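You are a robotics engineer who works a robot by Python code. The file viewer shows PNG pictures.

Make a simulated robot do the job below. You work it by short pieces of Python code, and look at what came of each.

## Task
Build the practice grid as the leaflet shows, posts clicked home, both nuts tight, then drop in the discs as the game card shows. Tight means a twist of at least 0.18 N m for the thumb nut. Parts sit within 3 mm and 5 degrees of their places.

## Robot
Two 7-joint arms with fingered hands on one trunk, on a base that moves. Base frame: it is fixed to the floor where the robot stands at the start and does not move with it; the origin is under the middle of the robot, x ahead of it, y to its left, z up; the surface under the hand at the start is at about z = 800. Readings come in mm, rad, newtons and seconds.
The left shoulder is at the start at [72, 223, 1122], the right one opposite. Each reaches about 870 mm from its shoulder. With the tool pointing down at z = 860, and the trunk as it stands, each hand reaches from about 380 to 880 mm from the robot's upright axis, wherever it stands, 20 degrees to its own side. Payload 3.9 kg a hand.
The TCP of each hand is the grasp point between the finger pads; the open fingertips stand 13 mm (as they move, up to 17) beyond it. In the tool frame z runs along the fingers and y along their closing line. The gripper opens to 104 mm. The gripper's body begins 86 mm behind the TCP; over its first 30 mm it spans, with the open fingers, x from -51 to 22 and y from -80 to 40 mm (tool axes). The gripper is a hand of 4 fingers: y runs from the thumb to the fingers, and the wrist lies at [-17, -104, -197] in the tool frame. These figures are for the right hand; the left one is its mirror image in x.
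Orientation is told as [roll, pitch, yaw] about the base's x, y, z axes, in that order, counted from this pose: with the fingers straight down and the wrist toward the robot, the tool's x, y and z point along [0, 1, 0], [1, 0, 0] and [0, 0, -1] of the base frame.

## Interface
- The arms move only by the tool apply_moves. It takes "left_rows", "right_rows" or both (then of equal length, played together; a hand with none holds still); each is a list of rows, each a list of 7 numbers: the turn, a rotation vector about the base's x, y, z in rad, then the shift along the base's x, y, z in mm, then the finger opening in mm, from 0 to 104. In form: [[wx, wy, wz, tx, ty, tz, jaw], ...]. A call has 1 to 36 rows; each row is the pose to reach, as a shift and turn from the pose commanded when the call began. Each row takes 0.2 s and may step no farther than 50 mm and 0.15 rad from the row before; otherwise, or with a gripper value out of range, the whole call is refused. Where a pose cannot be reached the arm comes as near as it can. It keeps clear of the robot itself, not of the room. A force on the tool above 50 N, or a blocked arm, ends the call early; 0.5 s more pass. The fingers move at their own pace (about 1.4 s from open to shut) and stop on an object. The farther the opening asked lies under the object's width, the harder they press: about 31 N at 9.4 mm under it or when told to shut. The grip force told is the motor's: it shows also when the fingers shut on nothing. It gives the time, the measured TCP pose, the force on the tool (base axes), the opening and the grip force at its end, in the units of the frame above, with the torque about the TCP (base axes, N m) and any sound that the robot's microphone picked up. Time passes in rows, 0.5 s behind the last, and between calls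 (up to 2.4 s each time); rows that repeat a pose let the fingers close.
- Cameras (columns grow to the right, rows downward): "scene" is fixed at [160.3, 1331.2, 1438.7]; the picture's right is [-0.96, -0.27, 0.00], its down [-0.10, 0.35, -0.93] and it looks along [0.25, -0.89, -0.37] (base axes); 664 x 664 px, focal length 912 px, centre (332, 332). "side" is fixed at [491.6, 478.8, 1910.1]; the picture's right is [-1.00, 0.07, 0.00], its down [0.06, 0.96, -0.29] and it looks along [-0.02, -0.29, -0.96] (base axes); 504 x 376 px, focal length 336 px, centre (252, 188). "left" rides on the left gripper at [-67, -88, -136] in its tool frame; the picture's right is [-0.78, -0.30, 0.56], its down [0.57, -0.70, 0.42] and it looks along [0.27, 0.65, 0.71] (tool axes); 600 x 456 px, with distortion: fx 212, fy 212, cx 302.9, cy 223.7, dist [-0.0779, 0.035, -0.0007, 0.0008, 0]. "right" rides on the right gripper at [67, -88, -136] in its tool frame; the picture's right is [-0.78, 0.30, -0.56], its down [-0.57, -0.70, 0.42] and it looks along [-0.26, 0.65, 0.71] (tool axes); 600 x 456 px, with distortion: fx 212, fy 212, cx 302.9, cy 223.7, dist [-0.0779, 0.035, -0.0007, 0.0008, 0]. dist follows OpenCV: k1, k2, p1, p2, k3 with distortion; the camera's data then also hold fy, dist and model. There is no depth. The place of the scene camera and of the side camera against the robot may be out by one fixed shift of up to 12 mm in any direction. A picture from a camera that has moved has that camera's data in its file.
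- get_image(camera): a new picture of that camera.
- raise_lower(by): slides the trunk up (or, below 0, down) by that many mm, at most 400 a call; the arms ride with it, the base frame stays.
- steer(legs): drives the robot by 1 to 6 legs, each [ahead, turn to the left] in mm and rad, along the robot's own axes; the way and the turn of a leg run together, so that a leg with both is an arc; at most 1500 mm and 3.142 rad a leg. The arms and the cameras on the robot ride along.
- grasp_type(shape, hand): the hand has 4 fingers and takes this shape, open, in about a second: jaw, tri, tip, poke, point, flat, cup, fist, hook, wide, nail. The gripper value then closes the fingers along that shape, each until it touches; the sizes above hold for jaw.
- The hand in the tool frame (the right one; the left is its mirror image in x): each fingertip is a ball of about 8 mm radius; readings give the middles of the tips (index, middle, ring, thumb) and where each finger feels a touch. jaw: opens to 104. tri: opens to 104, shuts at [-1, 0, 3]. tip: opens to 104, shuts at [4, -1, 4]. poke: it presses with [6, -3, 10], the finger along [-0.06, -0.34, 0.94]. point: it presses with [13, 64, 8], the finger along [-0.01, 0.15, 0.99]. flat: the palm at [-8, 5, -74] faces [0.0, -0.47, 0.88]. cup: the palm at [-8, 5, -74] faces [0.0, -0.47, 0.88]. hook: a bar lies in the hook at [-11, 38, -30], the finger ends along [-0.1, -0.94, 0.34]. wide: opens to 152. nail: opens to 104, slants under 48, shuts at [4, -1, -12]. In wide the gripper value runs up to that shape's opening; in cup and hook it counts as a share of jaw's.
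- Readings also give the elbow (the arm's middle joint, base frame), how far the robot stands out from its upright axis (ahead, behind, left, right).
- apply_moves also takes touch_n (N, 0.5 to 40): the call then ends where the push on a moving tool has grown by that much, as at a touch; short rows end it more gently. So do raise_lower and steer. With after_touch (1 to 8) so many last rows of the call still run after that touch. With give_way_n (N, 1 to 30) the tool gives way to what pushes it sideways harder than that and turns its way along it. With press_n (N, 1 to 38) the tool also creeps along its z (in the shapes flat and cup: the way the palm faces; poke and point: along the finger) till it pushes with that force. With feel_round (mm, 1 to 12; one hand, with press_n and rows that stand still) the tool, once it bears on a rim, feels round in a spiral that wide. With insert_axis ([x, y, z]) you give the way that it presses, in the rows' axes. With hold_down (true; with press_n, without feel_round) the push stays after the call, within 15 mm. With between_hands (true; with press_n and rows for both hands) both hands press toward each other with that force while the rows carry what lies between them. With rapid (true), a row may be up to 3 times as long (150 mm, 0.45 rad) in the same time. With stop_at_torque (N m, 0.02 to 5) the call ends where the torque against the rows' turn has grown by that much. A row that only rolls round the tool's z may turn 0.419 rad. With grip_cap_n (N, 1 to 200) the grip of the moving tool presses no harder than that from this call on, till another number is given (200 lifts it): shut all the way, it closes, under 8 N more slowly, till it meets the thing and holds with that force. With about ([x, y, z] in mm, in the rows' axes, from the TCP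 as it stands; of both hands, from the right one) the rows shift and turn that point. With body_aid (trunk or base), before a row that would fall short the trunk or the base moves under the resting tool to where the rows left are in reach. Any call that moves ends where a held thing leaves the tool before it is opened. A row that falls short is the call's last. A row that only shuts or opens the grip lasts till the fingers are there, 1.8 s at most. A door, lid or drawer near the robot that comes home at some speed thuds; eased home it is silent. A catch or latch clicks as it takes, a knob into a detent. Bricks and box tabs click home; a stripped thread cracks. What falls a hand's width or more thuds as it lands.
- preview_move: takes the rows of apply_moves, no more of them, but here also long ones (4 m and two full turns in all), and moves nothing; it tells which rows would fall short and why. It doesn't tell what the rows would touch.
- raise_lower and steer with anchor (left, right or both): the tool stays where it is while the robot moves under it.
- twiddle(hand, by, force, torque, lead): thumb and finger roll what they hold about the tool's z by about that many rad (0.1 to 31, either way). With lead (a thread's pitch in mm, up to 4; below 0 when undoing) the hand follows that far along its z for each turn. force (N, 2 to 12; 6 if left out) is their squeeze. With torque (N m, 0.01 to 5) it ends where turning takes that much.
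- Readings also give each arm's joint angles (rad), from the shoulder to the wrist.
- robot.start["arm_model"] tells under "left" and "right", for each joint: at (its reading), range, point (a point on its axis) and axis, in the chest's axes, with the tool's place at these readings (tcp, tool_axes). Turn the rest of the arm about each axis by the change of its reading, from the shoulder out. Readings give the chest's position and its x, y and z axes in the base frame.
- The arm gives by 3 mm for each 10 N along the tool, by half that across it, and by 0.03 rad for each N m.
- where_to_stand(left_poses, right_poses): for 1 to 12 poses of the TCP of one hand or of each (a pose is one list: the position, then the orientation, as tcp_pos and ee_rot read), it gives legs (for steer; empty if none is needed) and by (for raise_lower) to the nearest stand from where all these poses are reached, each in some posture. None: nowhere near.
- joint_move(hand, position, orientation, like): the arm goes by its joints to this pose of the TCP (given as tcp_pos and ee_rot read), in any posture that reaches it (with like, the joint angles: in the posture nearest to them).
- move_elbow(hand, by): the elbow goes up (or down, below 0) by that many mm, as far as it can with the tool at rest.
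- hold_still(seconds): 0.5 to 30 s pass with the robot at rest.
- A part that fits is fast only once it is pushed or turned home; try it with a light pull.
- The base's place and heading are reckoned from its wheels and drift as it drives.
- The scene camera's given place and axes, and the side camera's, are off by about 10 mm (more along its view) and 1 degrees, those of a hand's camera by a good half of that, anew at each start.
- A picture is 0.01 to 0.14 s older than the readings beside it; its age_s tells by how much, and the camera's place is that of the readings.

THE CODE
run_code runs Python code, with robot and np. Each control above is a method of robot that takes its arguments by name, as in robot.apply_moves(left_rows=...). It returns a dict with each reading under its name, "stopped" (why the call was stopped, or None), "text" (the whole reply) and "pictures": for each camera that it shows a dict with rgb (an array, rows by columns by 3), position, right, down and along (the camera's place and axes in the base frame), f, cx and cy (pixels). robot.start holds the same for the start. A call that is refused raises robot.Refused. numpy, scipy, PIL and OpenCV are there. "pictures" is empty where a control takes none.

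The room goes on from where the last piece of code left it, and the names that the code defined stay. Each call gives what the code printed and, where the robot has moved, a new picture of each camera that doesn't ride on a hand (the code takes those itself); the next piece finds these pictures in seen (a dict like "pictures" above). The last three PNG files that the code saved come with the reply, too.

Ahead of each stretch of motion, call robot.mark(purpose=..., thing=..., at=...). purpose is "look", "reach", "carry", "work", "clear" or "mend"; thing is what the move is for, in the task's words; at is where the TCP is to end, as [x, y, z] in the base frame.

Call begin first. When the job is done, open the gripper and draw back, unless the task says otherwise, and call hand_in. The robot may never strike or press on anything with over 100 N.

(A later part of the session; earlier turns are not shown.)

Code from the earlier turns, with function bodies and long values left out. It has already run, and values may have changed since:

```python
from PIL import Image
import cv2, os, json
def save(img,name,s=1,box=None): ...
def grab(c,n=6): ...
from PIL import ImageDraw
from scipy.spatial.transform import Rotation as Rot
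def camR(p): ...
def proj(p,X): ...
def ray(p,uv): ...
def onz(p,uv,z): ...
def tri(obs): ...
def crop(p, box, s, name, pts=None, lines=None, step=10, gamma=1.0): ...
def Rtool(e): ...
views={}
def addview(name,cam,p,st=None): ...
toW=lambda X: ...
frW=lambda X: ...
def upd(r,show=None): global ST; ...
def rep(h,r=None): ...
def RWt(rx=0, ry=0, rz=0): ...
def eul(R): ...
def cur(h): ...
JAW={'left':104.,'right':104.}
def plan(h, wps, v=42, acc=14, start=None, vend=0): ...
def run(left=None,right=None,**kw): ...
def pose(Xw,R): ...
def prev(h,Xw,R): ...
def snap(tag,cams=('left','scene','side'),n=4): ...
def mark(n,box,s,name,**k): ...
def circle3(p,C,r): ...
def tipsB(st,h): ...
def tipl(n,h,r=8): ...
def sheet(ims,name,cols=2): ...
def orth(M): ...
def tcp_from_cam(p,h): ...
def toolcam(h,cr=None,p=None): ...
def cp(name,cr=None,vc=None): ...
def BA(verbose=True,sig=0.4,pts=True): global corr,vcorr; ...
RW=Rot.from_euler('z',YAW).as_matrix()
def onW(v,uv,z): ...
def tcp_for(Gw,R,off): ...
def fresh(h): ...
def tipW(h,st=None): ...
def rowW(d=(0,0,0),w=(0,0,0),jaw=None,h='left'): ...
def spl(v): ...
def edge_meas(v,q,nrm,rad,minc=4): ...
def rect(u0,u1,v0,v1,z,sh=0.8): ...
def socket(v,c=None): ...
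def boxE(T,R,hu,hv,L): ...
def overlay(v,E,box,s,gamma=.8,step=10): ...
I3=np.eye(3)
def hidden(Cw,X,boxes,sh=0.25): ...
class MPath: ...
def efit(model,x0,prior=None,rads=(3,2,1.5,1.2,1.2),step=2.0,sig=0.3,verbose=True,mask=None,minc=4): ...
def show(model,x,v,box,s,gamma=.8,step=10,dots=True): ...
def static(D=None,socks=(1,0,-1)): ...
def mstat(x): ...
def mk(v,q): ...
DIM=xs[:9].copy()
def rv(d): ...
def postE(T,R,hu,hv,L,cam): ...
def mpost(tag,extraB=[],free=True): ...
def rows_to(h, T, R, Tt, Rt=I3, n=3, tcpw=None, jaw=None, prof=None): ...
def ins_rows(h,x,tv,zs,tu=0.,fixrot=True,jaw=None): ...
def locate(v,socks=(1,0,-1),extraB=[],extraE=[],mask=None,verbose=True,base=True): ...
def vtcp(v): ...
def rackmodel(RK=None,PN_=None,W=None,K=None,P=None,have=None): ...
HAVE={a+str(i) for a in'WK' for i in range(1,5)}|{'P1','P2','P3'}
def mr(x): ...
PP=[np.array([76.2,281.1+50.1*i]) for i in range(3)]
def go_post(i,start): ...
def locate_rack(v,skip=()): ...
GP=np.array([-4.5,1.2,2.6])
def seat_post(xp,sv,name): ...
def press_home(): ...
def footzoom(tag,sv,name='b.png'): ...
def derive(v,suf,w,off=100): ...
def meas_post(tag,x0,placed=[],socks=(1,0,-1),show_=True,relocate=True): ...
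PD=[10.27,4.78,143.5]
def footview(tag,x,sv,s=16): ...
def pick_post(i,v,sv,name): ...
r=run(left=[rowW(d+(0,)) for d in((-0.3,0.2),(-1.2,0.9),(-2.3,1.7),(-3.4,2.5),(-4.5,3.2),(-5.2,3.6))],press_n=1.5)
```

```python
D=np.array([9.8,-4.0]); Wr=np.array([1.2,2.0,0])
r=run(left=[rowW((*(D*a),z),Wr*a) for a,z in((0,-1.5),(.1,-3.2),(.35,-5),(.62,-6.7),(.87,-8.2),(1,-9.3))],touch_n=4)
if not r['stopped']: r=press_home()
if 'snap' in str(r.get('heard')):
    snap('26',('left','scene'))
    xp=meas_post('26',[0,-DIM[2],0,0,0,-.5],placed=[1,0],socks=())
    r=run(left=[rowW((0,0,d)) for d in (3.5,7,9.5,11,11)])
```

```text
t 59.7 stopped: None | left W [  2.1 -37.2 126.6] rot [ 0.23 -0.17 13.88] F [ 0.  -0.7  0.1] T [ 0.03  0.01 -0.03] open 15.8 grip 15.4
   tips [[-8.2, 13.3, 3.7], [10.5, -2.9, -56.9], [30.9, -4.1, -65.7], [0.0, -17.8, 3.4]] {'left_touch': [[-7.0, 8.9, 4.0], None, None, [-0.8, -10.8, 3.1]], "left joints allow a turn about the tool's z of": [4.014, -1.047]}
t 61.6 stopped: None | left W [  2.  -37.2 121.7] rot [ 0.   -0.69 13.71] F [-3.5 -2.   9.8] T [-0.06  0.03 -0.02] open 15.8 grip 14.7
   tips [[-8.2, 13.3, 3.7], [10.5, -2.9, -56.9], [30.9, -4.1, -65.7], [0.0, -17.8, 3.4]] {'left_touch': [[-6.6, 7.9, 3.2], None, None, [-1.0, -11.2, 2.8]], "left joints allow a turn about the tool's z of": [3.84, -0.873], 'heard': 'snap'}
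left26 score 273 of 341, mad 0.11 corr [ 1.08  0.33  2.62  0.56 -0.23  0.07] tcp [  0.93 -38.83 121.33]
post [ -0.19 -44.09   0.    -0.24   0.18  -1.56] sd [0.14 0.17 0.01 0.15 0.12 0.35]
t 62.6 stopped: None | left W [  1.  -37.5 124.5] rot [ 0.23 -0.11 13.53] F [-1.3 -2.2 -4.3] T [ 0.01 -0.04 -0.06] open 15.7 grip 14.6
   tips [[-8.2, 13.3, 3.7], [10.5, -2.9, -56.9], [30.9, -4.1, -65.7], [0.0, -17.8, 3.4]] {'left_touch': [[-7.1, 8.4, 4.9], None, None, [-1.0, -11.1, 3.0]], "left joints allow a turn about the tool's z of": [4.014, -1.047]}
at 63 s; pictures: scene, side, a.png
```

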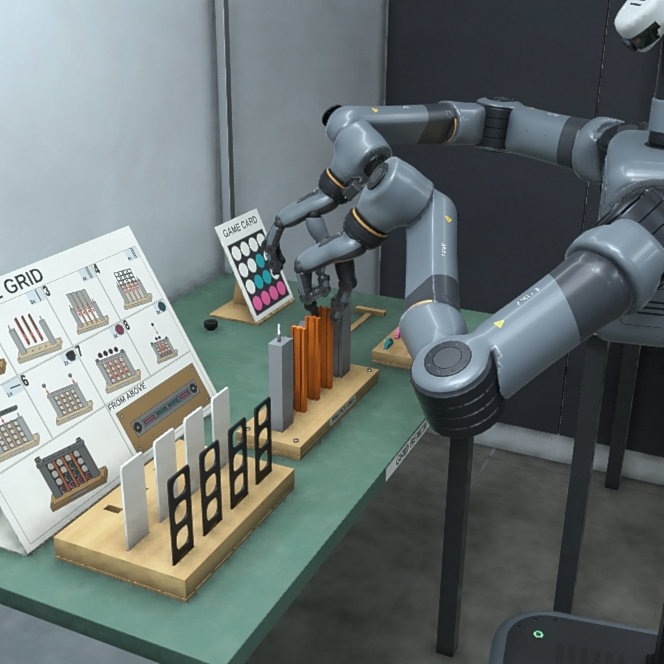

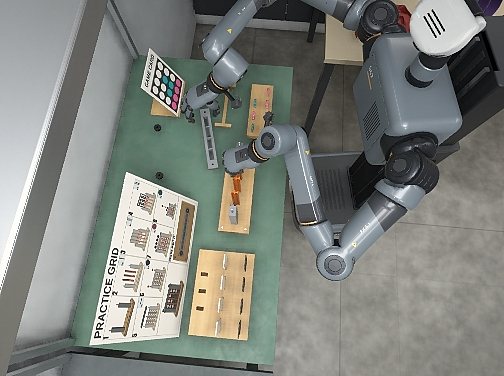

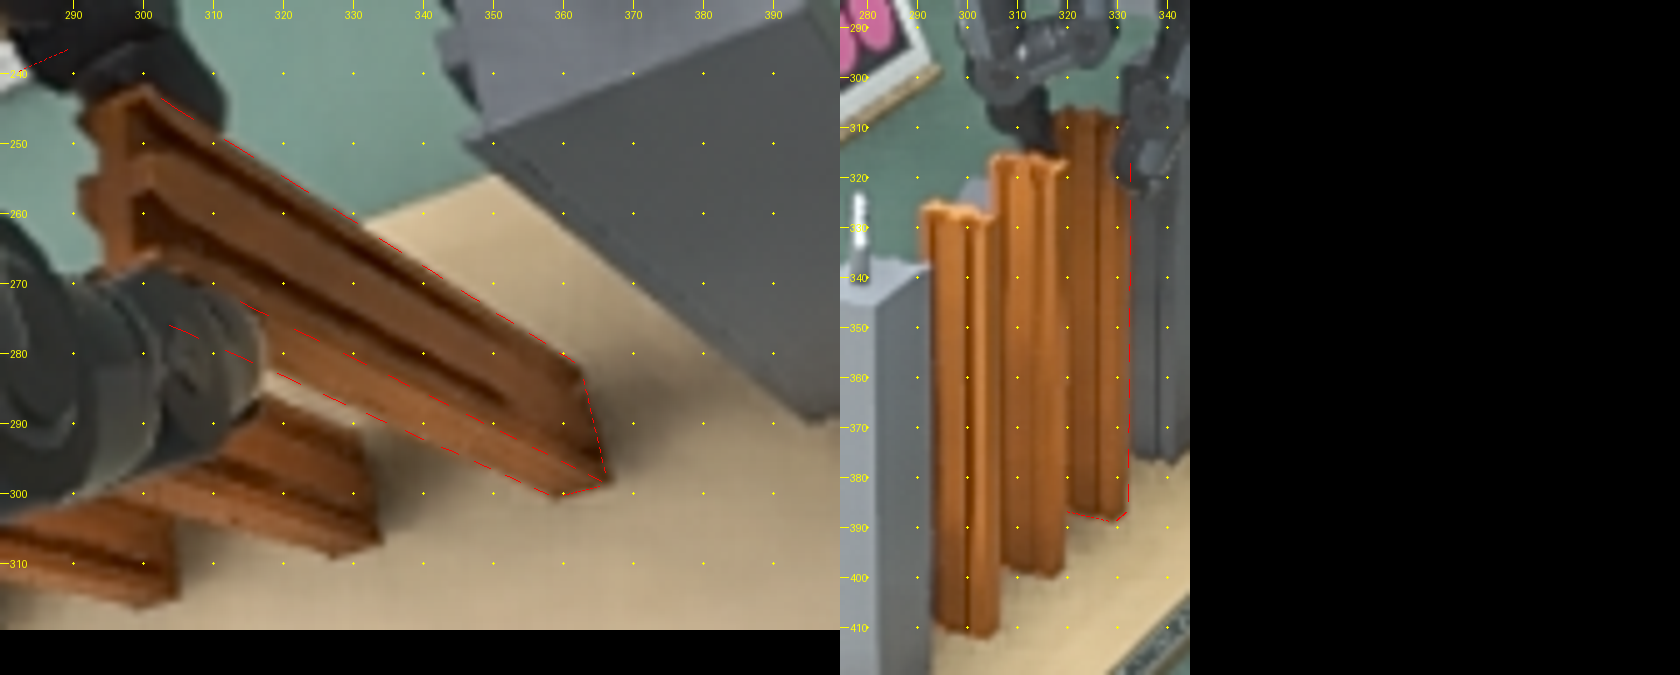

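```python
start=(frW((1.5,-37.5,126)),cur('left')[1]); w0=toW(start[0]); JAW['left']=36.
a=[rowW((-0.5,-0.5,-1.5),jaw=26),rowW((-0.5,-0.5,-1.5),jaw=36)]
b=plan('left',[dict(p=frW(w0+[0,0,62]),r=28,v=22),dict(p=frW((8,150,190)),R=RWt(),r=50),dict(p=frW((10.6,240,150)))],v=42,acc=12,start=start)
print((np.array(b)[:,3:6]@RW+w0).round(0).tolist())
robot.mark(purpose='reach',thing='first white back panel',at=frW((10.6,240,107.5)).tolist())
r=run(left=a+b)
r=upd(robot.grasp_type(shape='tri',hand='left'),'left'); JAW['left']=104.
snap('27',('left','scene','side'))
m_,x_=locate_rack('left27')
crop(cp('left27'),(0,0,600,456),2,'a.png',step=50)
def onv(v,uv,vv):
    p=cp(v); c=toW(p['position']); d=ray(p,uv)@RW; return c+d*(vv-c[1])/d[1]
# rectified look at the right upright's grooved face and top
def rectify(v,O,e1,e2,n1,n2,res=10):
    a=(np.arange(n1*res)+.5)/res;b=(np.arange(n2*res)+.5)/res; A,B=np.meshgrid(a,b)
    X=np.array(O,float)+A[...,None]*np.array(e1,float)+B[...,None]*np.array(e2,float); q=proj(cp(v),frW(X.reshape(-1,3))).reshape(A.shape+(2,)).astype(np.float32)
    return cv2.remap(views[v]['p']['rgb'],q[...,0],q[...,1],cv2.INTER_CUBIC)
def rgrid(img,res,lab1,lab2,step=5,gamma=.8):
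    im=Image.fromarray((255*(img/255.)**gamma).astype(np.uint8)); d=ImageDraw.Draw(im)
    for i in range(0,img.shape[1]//res+1,step):
        d.text((i*res+2,0),'%g'%lab1(i),fill=(255,255,0))
        for j in range(0,img.shape[0]//res+1,step): d.ellipse([i*res-1,j*res-1,i*res+1,j*res+1],fill=(255,255,0))
    for j in range(0,img.shape[0]//res+1,step): d.text((0,j*res+2),'%g'%lab2(j),fill=(255,255,0))
    return im
sheet([rgrid(rectify(v,(15,-82.77,140),(-1,0,0),(0,0,-1),30,50,16),16,lambda i:15-i,lambda j:140-j) for v in('left5','left8')]+[rgrid(rectify('left24',(15,-75,132.08),(-1,0,0),(0,-1,0),30,45,16),16,lambda i:15-i,lambda j:-75-j)],'b.png',3)
```

```text
[[1.0, -38.0, 136.0], [1.0, -38.0, 156.0], [2.0, -34.0, 176.0], [2.0, -14.0, 188.0], [4.0, 21.0, 189.0], [5.0, 61.0, 189.0], [6.0, 101.0, 189.0], [8.0, 141.0, 186.0], [9.0, 177.0, 177.0], [10.0, 203.0, 166.0], [10.0, 223.0, 158.0], [10.0, 235.0, 152.0], [11.0, 240.0, 150.0]]
t 66.7 stopped: None | left W [ 12.4 242.1 151.5] rot [-0.34  0.    0.64] F [-0.3 -0.  -0.7] T [0.01 0.01 0.01] open 35.1 grip 0.1
   tips [[-9.3, 23.4, 3.5], [11.7, -2.6, -46.4], [30.7, -7.0, -54.3], [0.0, -27.7, 3.0]] {"left joints allow a turn about the tool's z of": [3.142, -2.618]}
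t 67.6 stopped: None | left W [ 12.4 241.8 151.9] rot [-0.23 -0.06  0.64] F [ 0.5 -0.2 -0.4] T [0.   0.   0.04] open 93.3 grip 0.0
   tips [[-12.1, 57.7, 3.2], [11.2, 53.2, 3.7], [30.7, -7.0, -54.3], [-0.7, -58.9, 0.5]] {}
left27 score 514 of 807, mad 0.20 corr [-0.18  0.54  1.28  0.65  0.09  1.46] tcp [ 11.3  241.96 150.02]
at 69 s; pictures: scene, side, a.png, b.png
```

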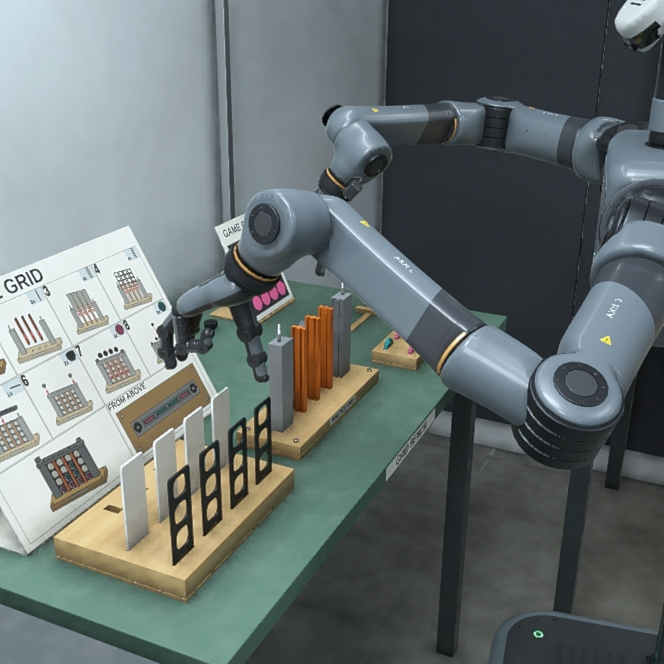

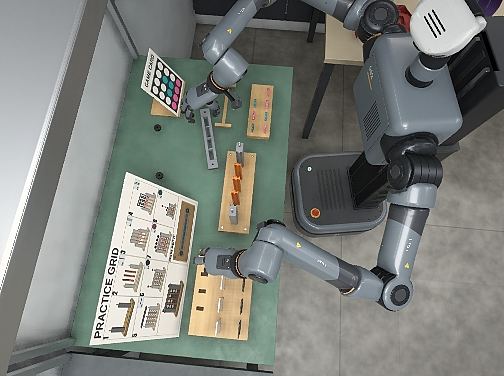

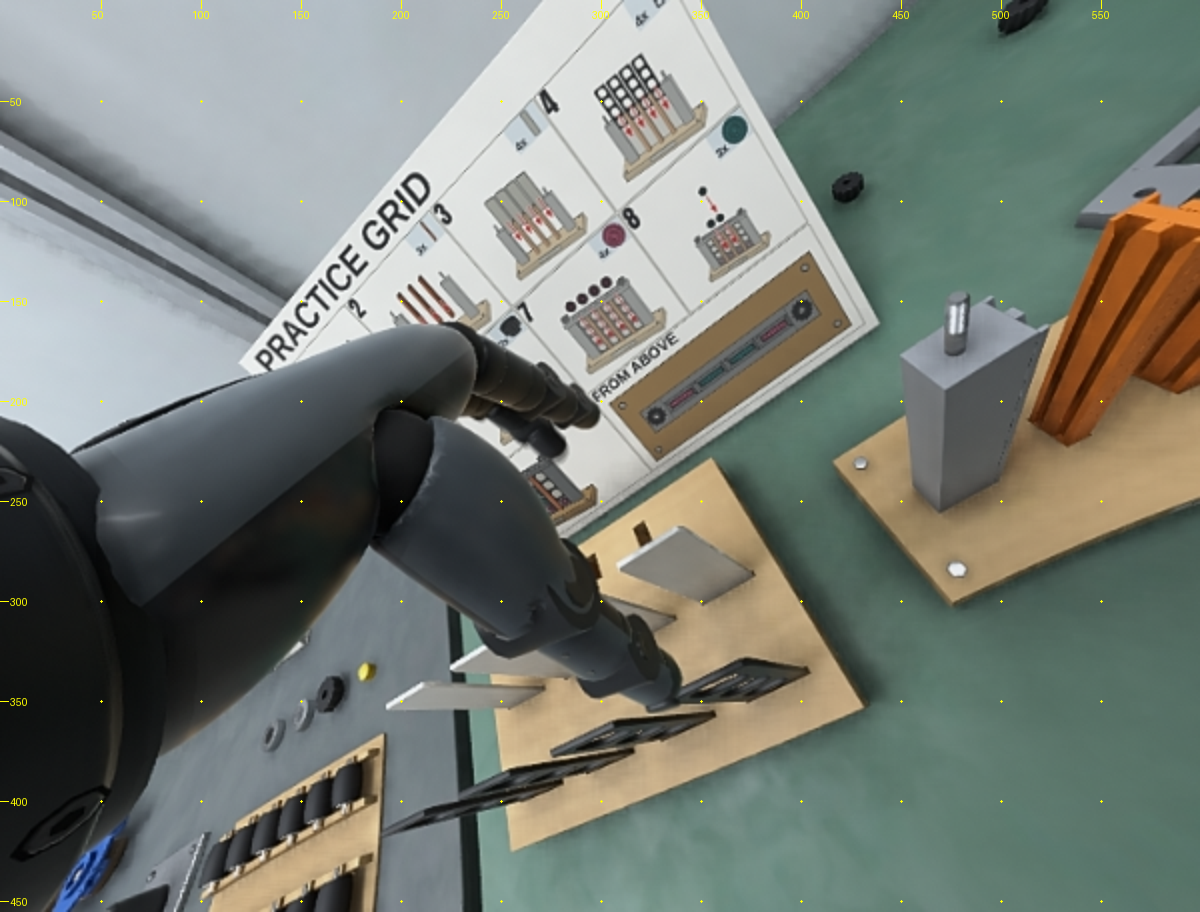

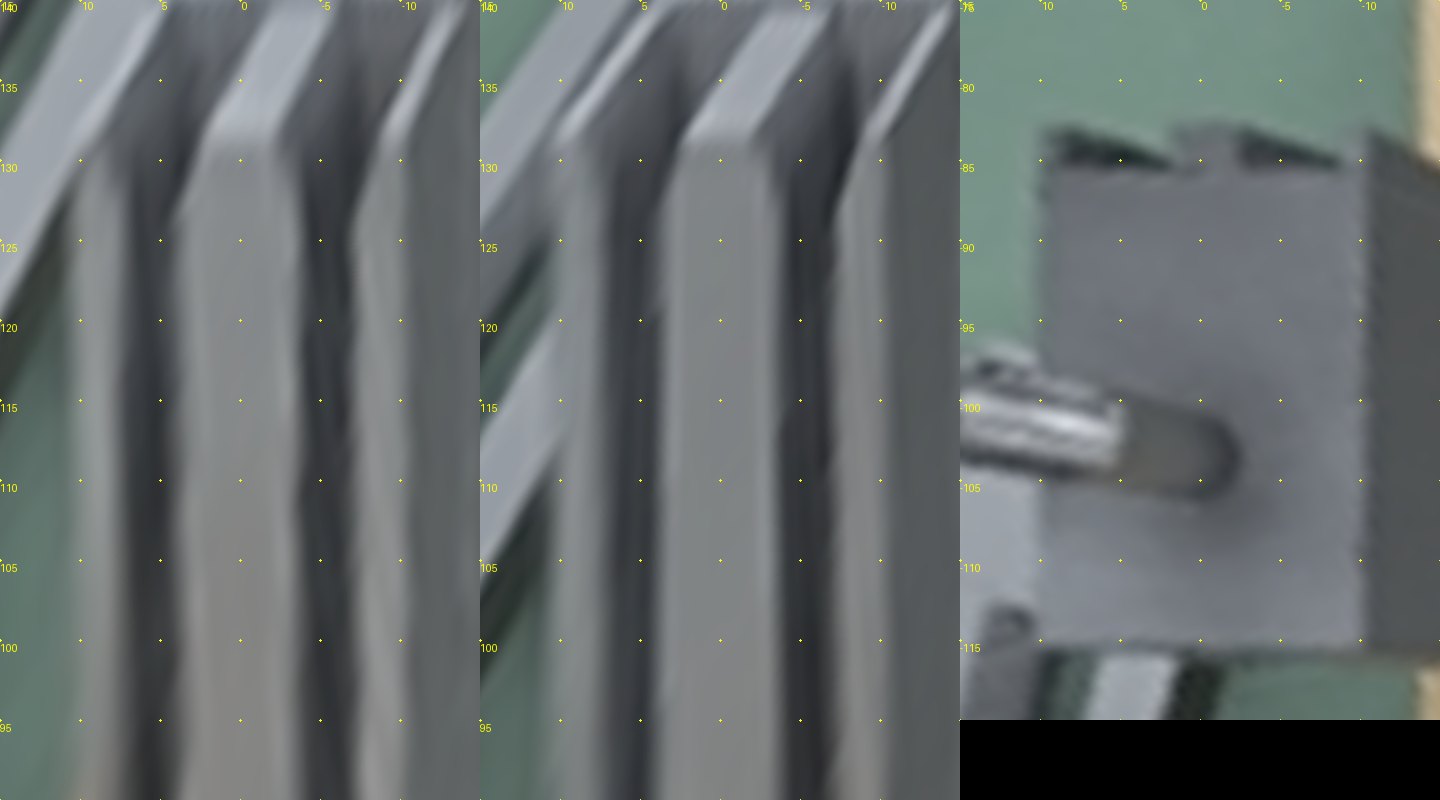

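```python
GU=5.55; COL=[1.5*DIM[2],.5*DIM[2],-.5*DIM[2],-1.5*DIM[2]]
a,Ra=vtcp('left27'); w0=0.5*(toW(a)+toW(cur('left')[0])); tgt=np.array([10.6+0.3,241-1.5,107.7]); d=tgt-w0
wr=np.degrees(Rot.from_matrix(RW.T@RWt()@Ra.T@RW).as_rotvec())
rows=[rowW(d*[min(1,k*2.5)]*1*np.array([1,1,0])+[0,0,d[2]*k],wr*min(1,k*2.5),jaw=j) for k,j in((.04,78),(.12,62),(.24,47),(.4,34),(.6,24),(.8,18),(.94,18),(1,18))]
r=run(left=rows)
snap('28',('left','scene'))
m_,x_=locate_rack('left28'); print(tipW('left'))
sheet([crop(cp('left28'),(270,210,420,360),5,None,lines=tipl('left28','left',7),gamma=.7),crop(cp('scene28'),(170,340,270,450),6,None,lines=tipl('scene28','left',7),gamma=.7)],'a.png')
```

```text
t 72.6 stopped: None | left W [ 11.3 239.6 107.2] rot [ 0.23  0.06 -0.33] F [-0.1 -0.4  0.1] T [-0.03  0.01  0.01] open 19.3 grip 0.0
   tips [[-8.0, 15.6, 3.8], [10.2, 17.0, 2.5], [30.7, -7.0, -54.3], [0.0, -15.0, 2.3]] {"left joints allow a turn about the tool's z of": [3.316, -2.443]}
left28 score 544 of 905, mad 0.22 corr [0.07 0.72 0.92 0.03 2.06 2.76] tcp [ 10.04 239.59 106.46]
[[ 26.88 231.52 103.35]
 [ 28.39 249.71 104.72]
 [  4.57 270.12 161.63]
 [ -3.67 239.69 104.91]]
at 73 s; pictures: scene, side, a.png
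```

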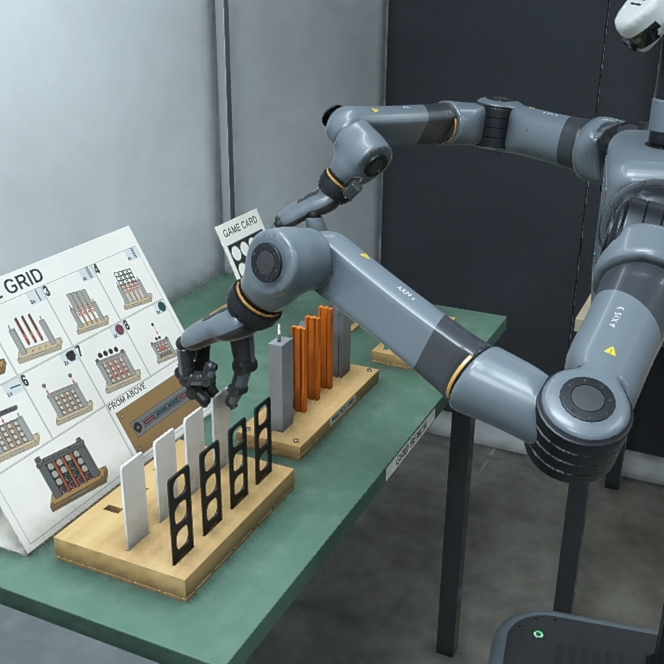

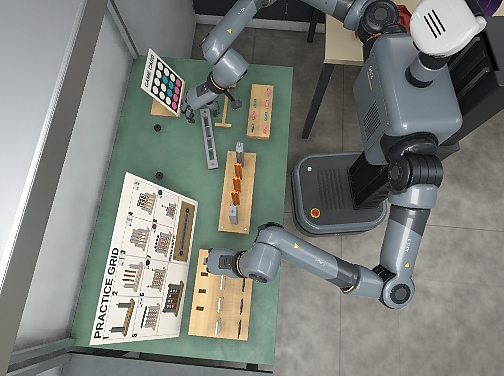

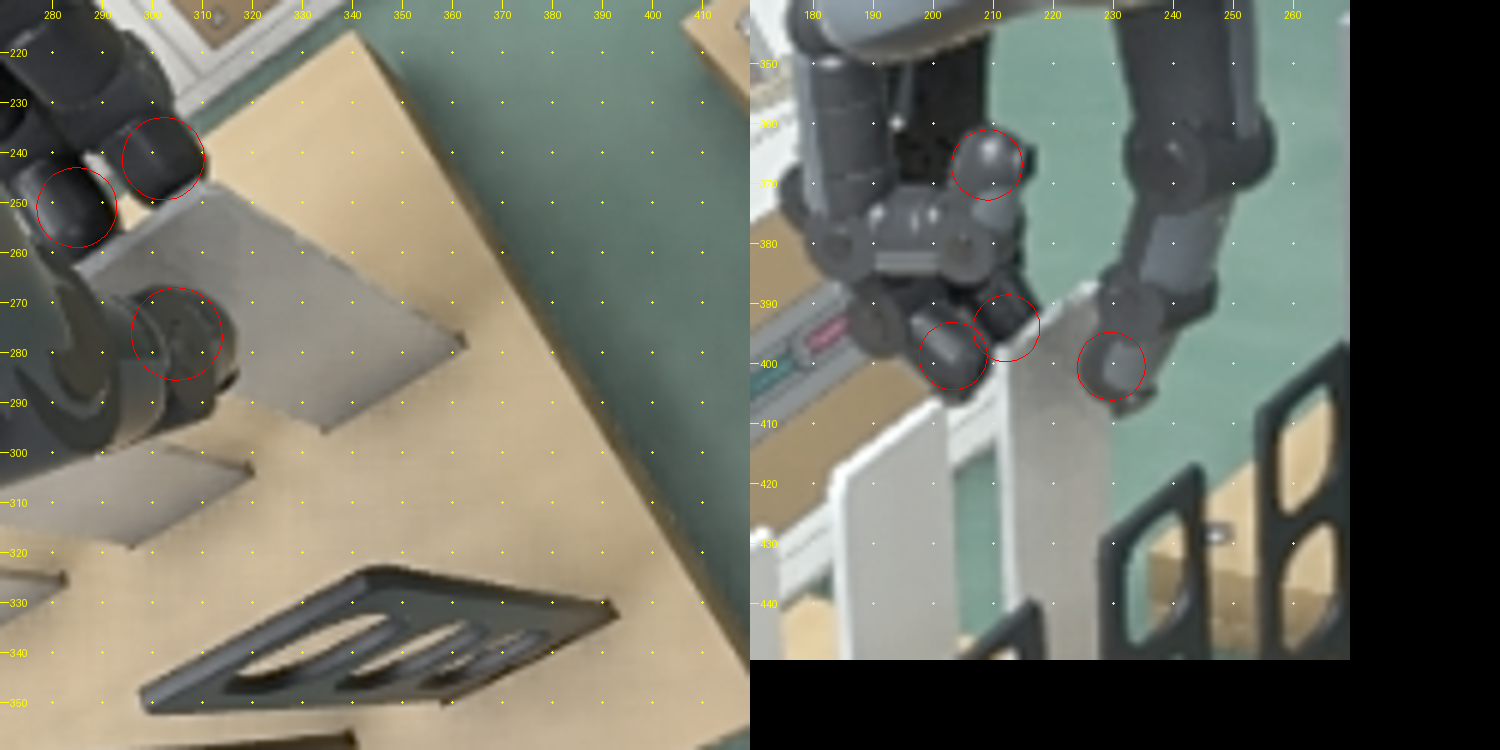

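```python
r=run(left=[rowW((0,0,0),jaw=0)],grip_cap_n=15)
snap('29',('left','scene'))
sheet([crop(cp('left29'),(270,210,420,360),5,None,lines=tipl('left29','left',7),gamma=.7),crop(cp('scene29'),(170,340,270,490),5,None,lines=tipl('scene29','left',7),gamma=.7)],'a.png')
```

```text
t 73.9 stopped: None | left W [ 11.3 239.6 107.2] rot [ 0.23  0.06 -0.33] F [-0.4  0.5  0.2] T [ 0.02  0.01 -0.05] open 2.1 grip 15.0
   tips [[-6.6, 6.5, 2.9], [11.9, 7.2, 2.6], [30.1, -6.7, -56.1], [-0.2, -8.2, 1.8]] {'left_mean force': [0.03, -0.02, -0.04], 'left_touch': [[-8.3, 1.2, 3.0], [11.2, 0.4, 4.5], None, [0.3, -1.7, 1.8]], 'right_mean force': [-0.18, 0.11, -0.15], "left joints allow a turn about the tool's z of": [3.316, -2.443]}
at 74 s; pictures: scene, side, a.png
```

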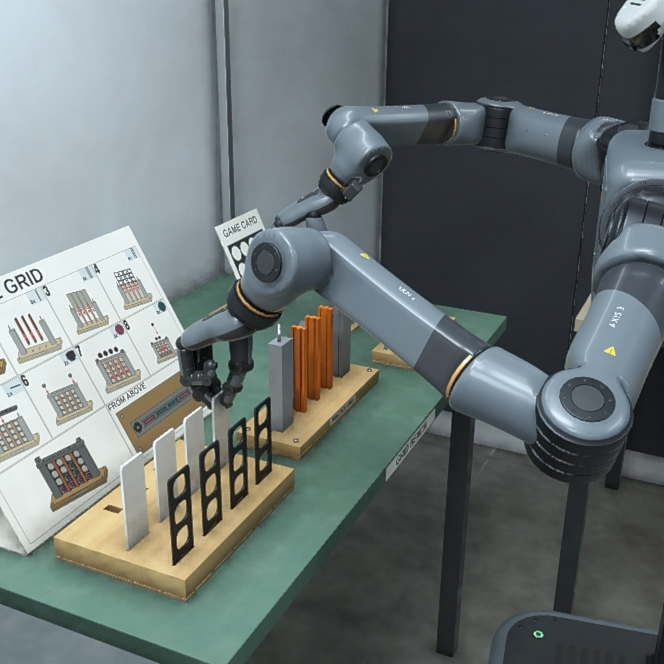

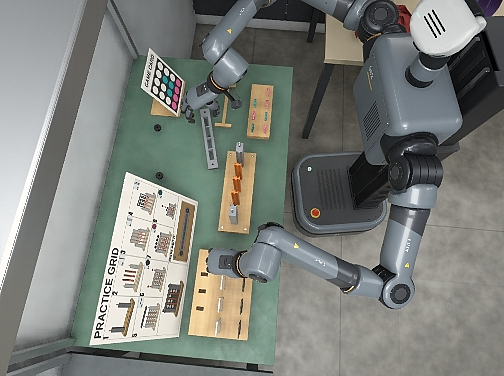

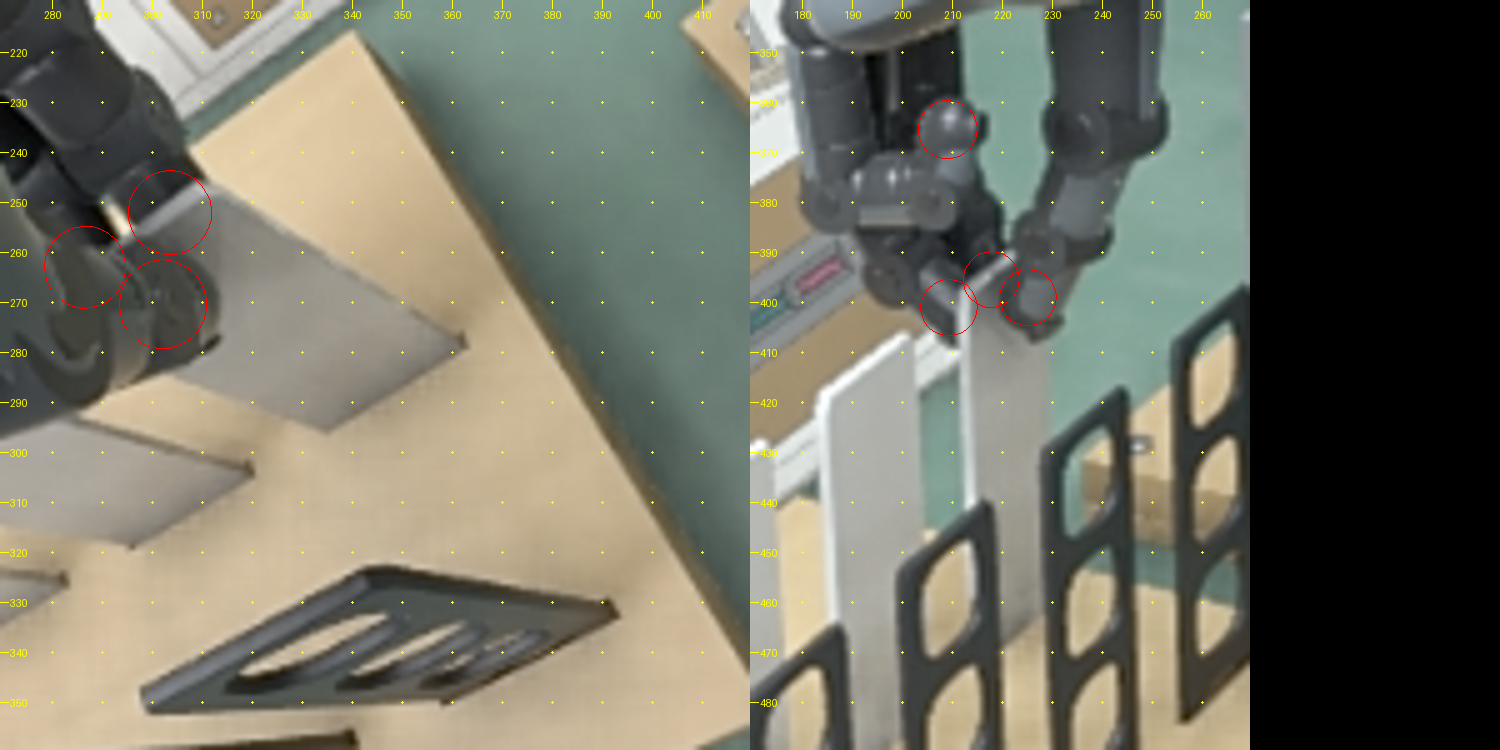

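```python
st=fresh('left'); w0=toW(st[0]); end=np.array([GU+0.3,COL[0]-1.5,270])
robot.mark(purpose='carry',thing='first white back panel',at=frW((end[0],end[1],144)).tolist())
rows=plan('left',[dict(p=frW(w0+[0,0,36]),r=5,v=16),dict(p=frW(w0+[4,-10,150]),r=70),dict(p=frW((22,125,305)),r=40),dict(p=frW((12,68,298)),r=20),dict(p=frW(end))],v=38,acc=9,start=st)
print((np.array(rows)[:,3:6]@RW+w0).round(0).tolist())
r=run(left=rows+[rows[-1]]*2)
snap('30',('left','scene','side'))
sheet([crop(cp('left30'),(270,210,420,360),5,None,gamma=.8),crop(cp('scene30'),(240,210,360,360),5,None,gamma=.8)],'a.png')
crop(cp('left30'),(0,0,600,456),2,'b.png',step=50)
```

```text
[[10.0, 238.0, 117.0], [10.0, 238.0, 131.0], [10.0, 238.0, 146.0], [10.0, 236.0, 165.0], [11.0, 234.0, 193.0], [13.0, 228.0, 227.0], [15.0, 211.0, 258.0], [17.0, 183.0, 279.0], [20.0, 150.0, 294.0], [20.0, 119.0, 302.0], [16.0, 93.0, 301.0], [12.0, 74.0, 295.0], [9.0, 66.0, 283.0], [7.0, 65.0, 274.0], [6.0, 64.0, 270.0]]
t 77.5 stopped: None | left W [  8.1  63.  267.8] rot [ 0.23  0.06 -0.33] F [-0.8  0.5 -0.5] T [0.   0.   0.01] open 0.9 grip 15.4
   tips [[-6.6, 6.5, 2.9], [10.7, 5.9, 3.4], [29.9, -4.8, -64.4], [-0.2, -8.2, 1.8]] {'left_mean force': [-0.12, 0.01, -0.22], 'left_touch': [[-8.0, 1.0, 3.4], [10.7, 0.7, 2.4], None, [-0.3, -2.6, 1.9]], 'right_mean force': [-0.17, -0.39, 0.36], "left joints allow a turn about the tool's z of": [3.491, -2.618]}
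at 78 s; pictures: scene, side, a.png, b.png
```

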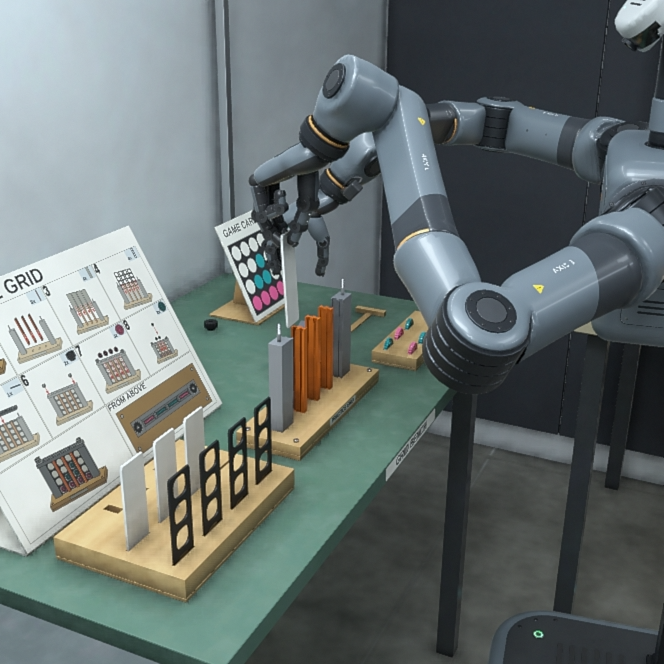

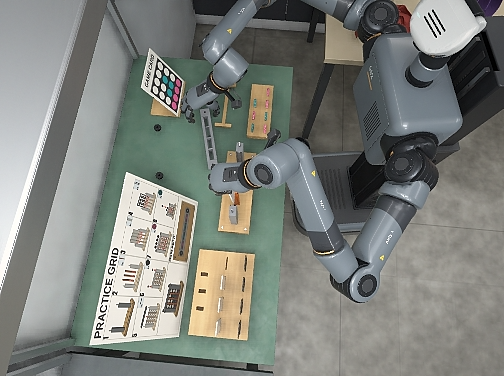

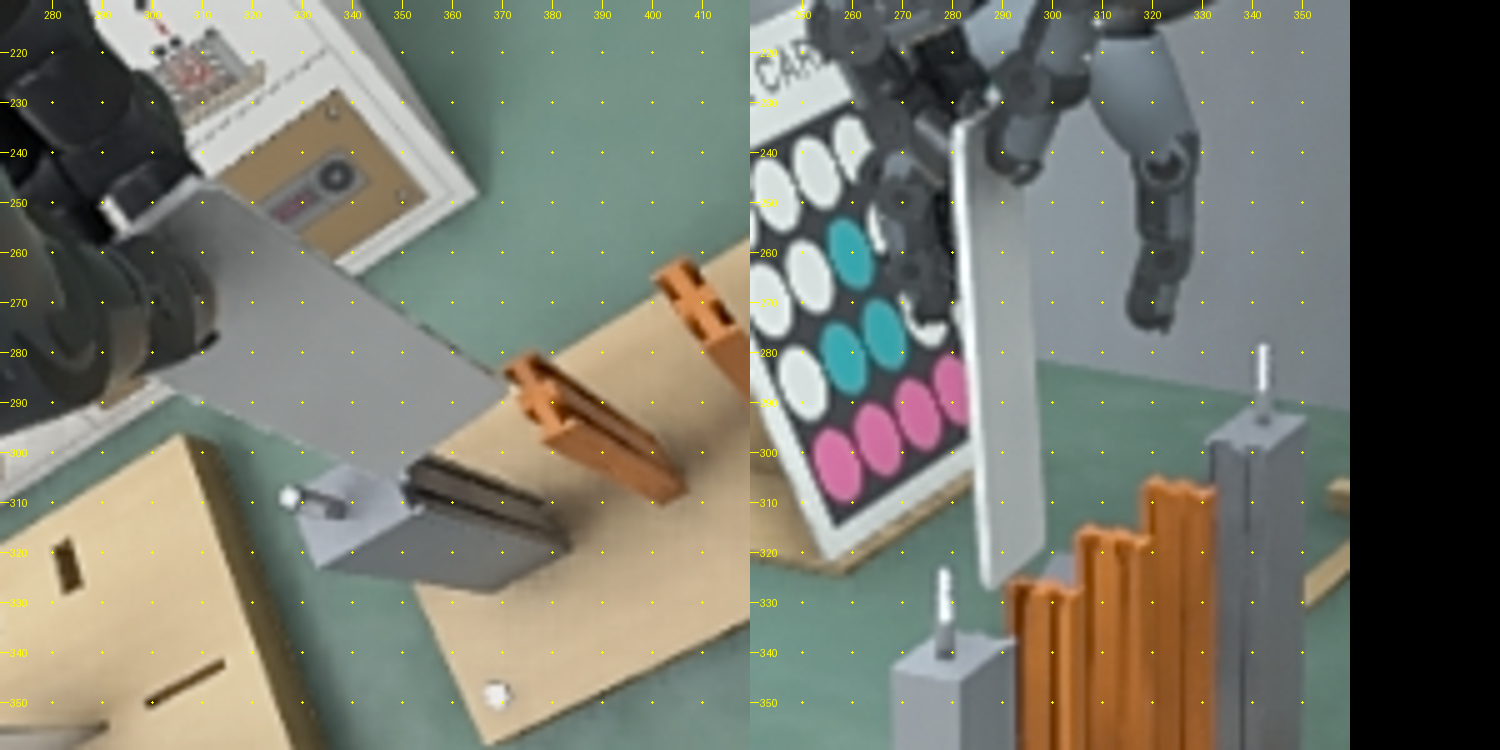

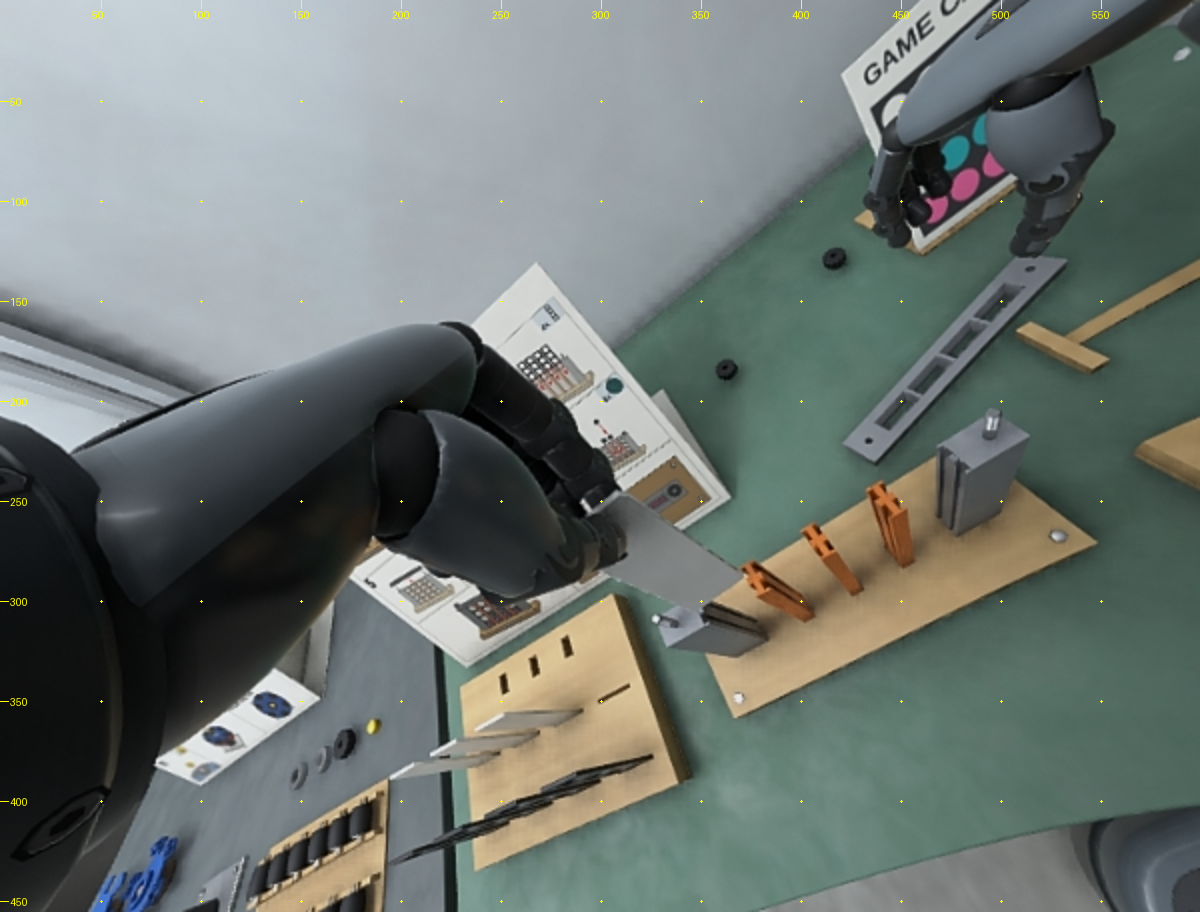

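```python
HP=131.0
def posts_model():
    E=[];B=[]
    for s in(1,0,-1):
        v=s*DIM[2]; B.append((np.array([0,v,0.]),I3,PD[0],PD[1],HP))
        E+=[((-PD[0],v+PD[1],4),(-PD[0],v+PD[1],HP-4)),((-PD[0],v-PD[1],4),(-PD[0],v-PD[1],HP-4))]
    return E,B
PLACED=[]  # boxes of the placed panels
PL=[1.5,19.2,130.5]
def panelE(T,R,ht,hw,L,cam):
    c=lambda a,b,z:T+R@np.array([a*ht,b*hw,z])
    if cam=='left': return [(c(-1,1,6),c(-1,1,L-25)),(c(1,-1,6),c(1,-1,L-8)),(c(-1,-.75,0),c(-1,.75,0))]
    return [(c(1,1,6),c(1,1,L-25)),(c(-1,-1,6),c(-1,-1,L-25)),(c(-1,-.75,0),c(-1,.75,0))]
def mpanel(tag):
    def m(x):
        T=x[:3];R=rv(x[3:6]); vs=['left'+tag,'scene'+tag]
        return {v:cp(v) for v in vs},[(v,A,B) for v in vs for A,B in panelE(T,R,*x[6:9],views[v]['cam'])],static()[1]+posts_model()[1]+PLACED
    return m
def meas_panel(tag,x0,relocate=True,sd=(.05,.1),rads=(5,4,3,2,1.5,1.2,1.2)):
    x0=np.r_[x0[:6],PL]; E,B=posts_model()
    if relocate: locate('left'+tag,socks=(),extraE=E,extraB=B+PLACED+[(x0[:3],rv(x0[3:6]),8,24,140)])
    m=mpanel(tag); pr=lambda x:(x-x0)/[8,8,5,3,6,3,sd[0],sd[1],1]
    x=efit(m,x0,prior=pr,rads=rads[:3],sig=.8,verbose=False); x=efit(m,x,prior=pr,rads=rads[3:]); print('panel',x,'sd',efit.sd[:6])
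    q=proj(cp('scene'+tag),frW(x[:3]))[0].round()
    sheet([show(m,x,'left'+tag,(280,235,400,330),8),show(m,x,'scene'+tag,(q[0]-30,q[1]-100,q[0]+30,q[1]+27),6)],'a.png')
    return x
xq=meas_panel('30',[2,64,143,0,2.3,0],sd=(.05,.5))
```

```text
left30 score 268 of 325, mad 0.08 corr [ 0.42  1.8   4.8   1.6  -0.48  1.26] tcp [  6.42  63.41 267.99]
left30 n 59 mad 0.2 {}
scene30 n 70 mad 0.12 {}
panel [ -1.51  65.71 145.9    0.11   3.66   3.38   1.49  18.74 130.5 ] sd [0.1  0.11 0.26 0.1  0.1  0.19]
at 78 s; pictures: a.png
```

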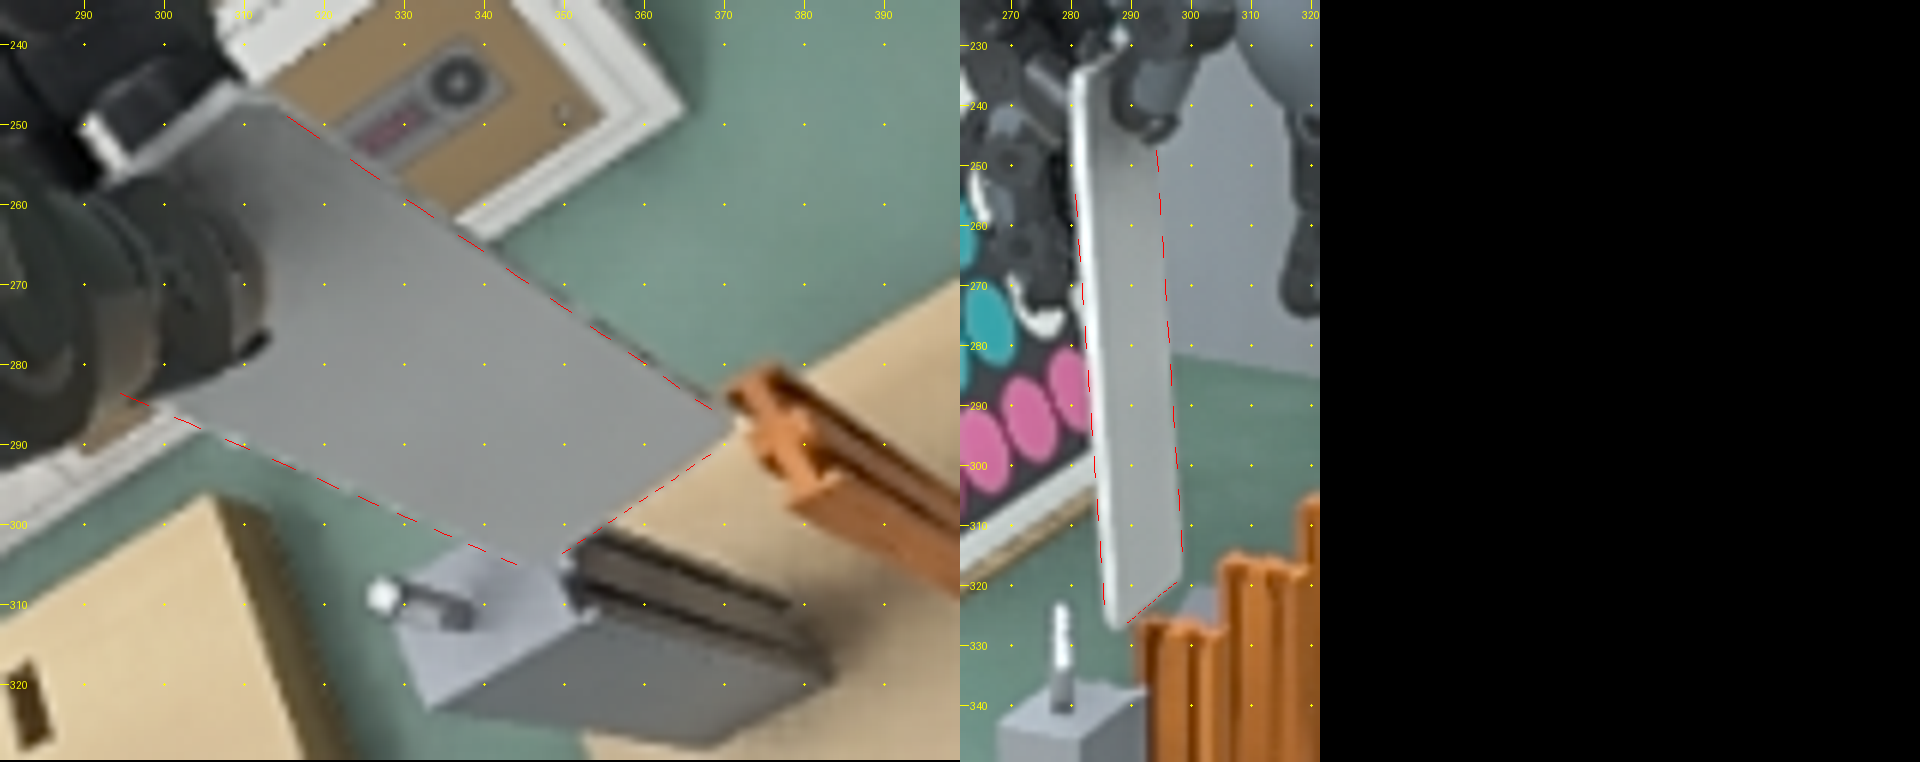

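```python
WHITE=True
def panelE(T,R,ht,hw,L,cam):
    c=lambda a,b,z:T+R@np.array([a*ht,b*hw,z])
    if cam=='left': return [(c(-1,1,6),c(-1,1,L-25)),(c(-1 if WHITE else 1,-1,6),c(-1 if WHITE else 1,-1,L-8)),(c(-1,-.75,0),c(-1,.75,0))]
    return [(c(1,1,6),c(1,1,L-25)),(c(-1,-1,6),c(-1,-1,L-25)),(c(-1,-.75,0),c(-1,.75,0))]
xq=meas_panel('30',xq,relocate=False,sd=(.05,.6),rads=(2,2,1.5,1.2,1,1))
E=boxE(xq[:3],rv(xq[3:6]),xq[6],xq[7],130.5)
sheet([crop(cp('left30'),(335,270,385,315),16,None,step=5),overlay('left30',E,(335,270,385,315),16,step=5),crop(cp('scene30'),(275,295,325,340),16,None,step=5),overlay('scene30',E,(275,295,325,340),16,step=5)],'b.png')
```

```text
left30 n 59 mad 0.13 {}
scene30 n 71 mad 0.13 {}
panel [ -1.3   65.25 145.66   0.18   3.7    4.07   1.5   19.22 130.5 ] sd [0.1  0.11 0.26 0.09 0.1  0.19]
at 78 s; pictures: a.png, b.png
```

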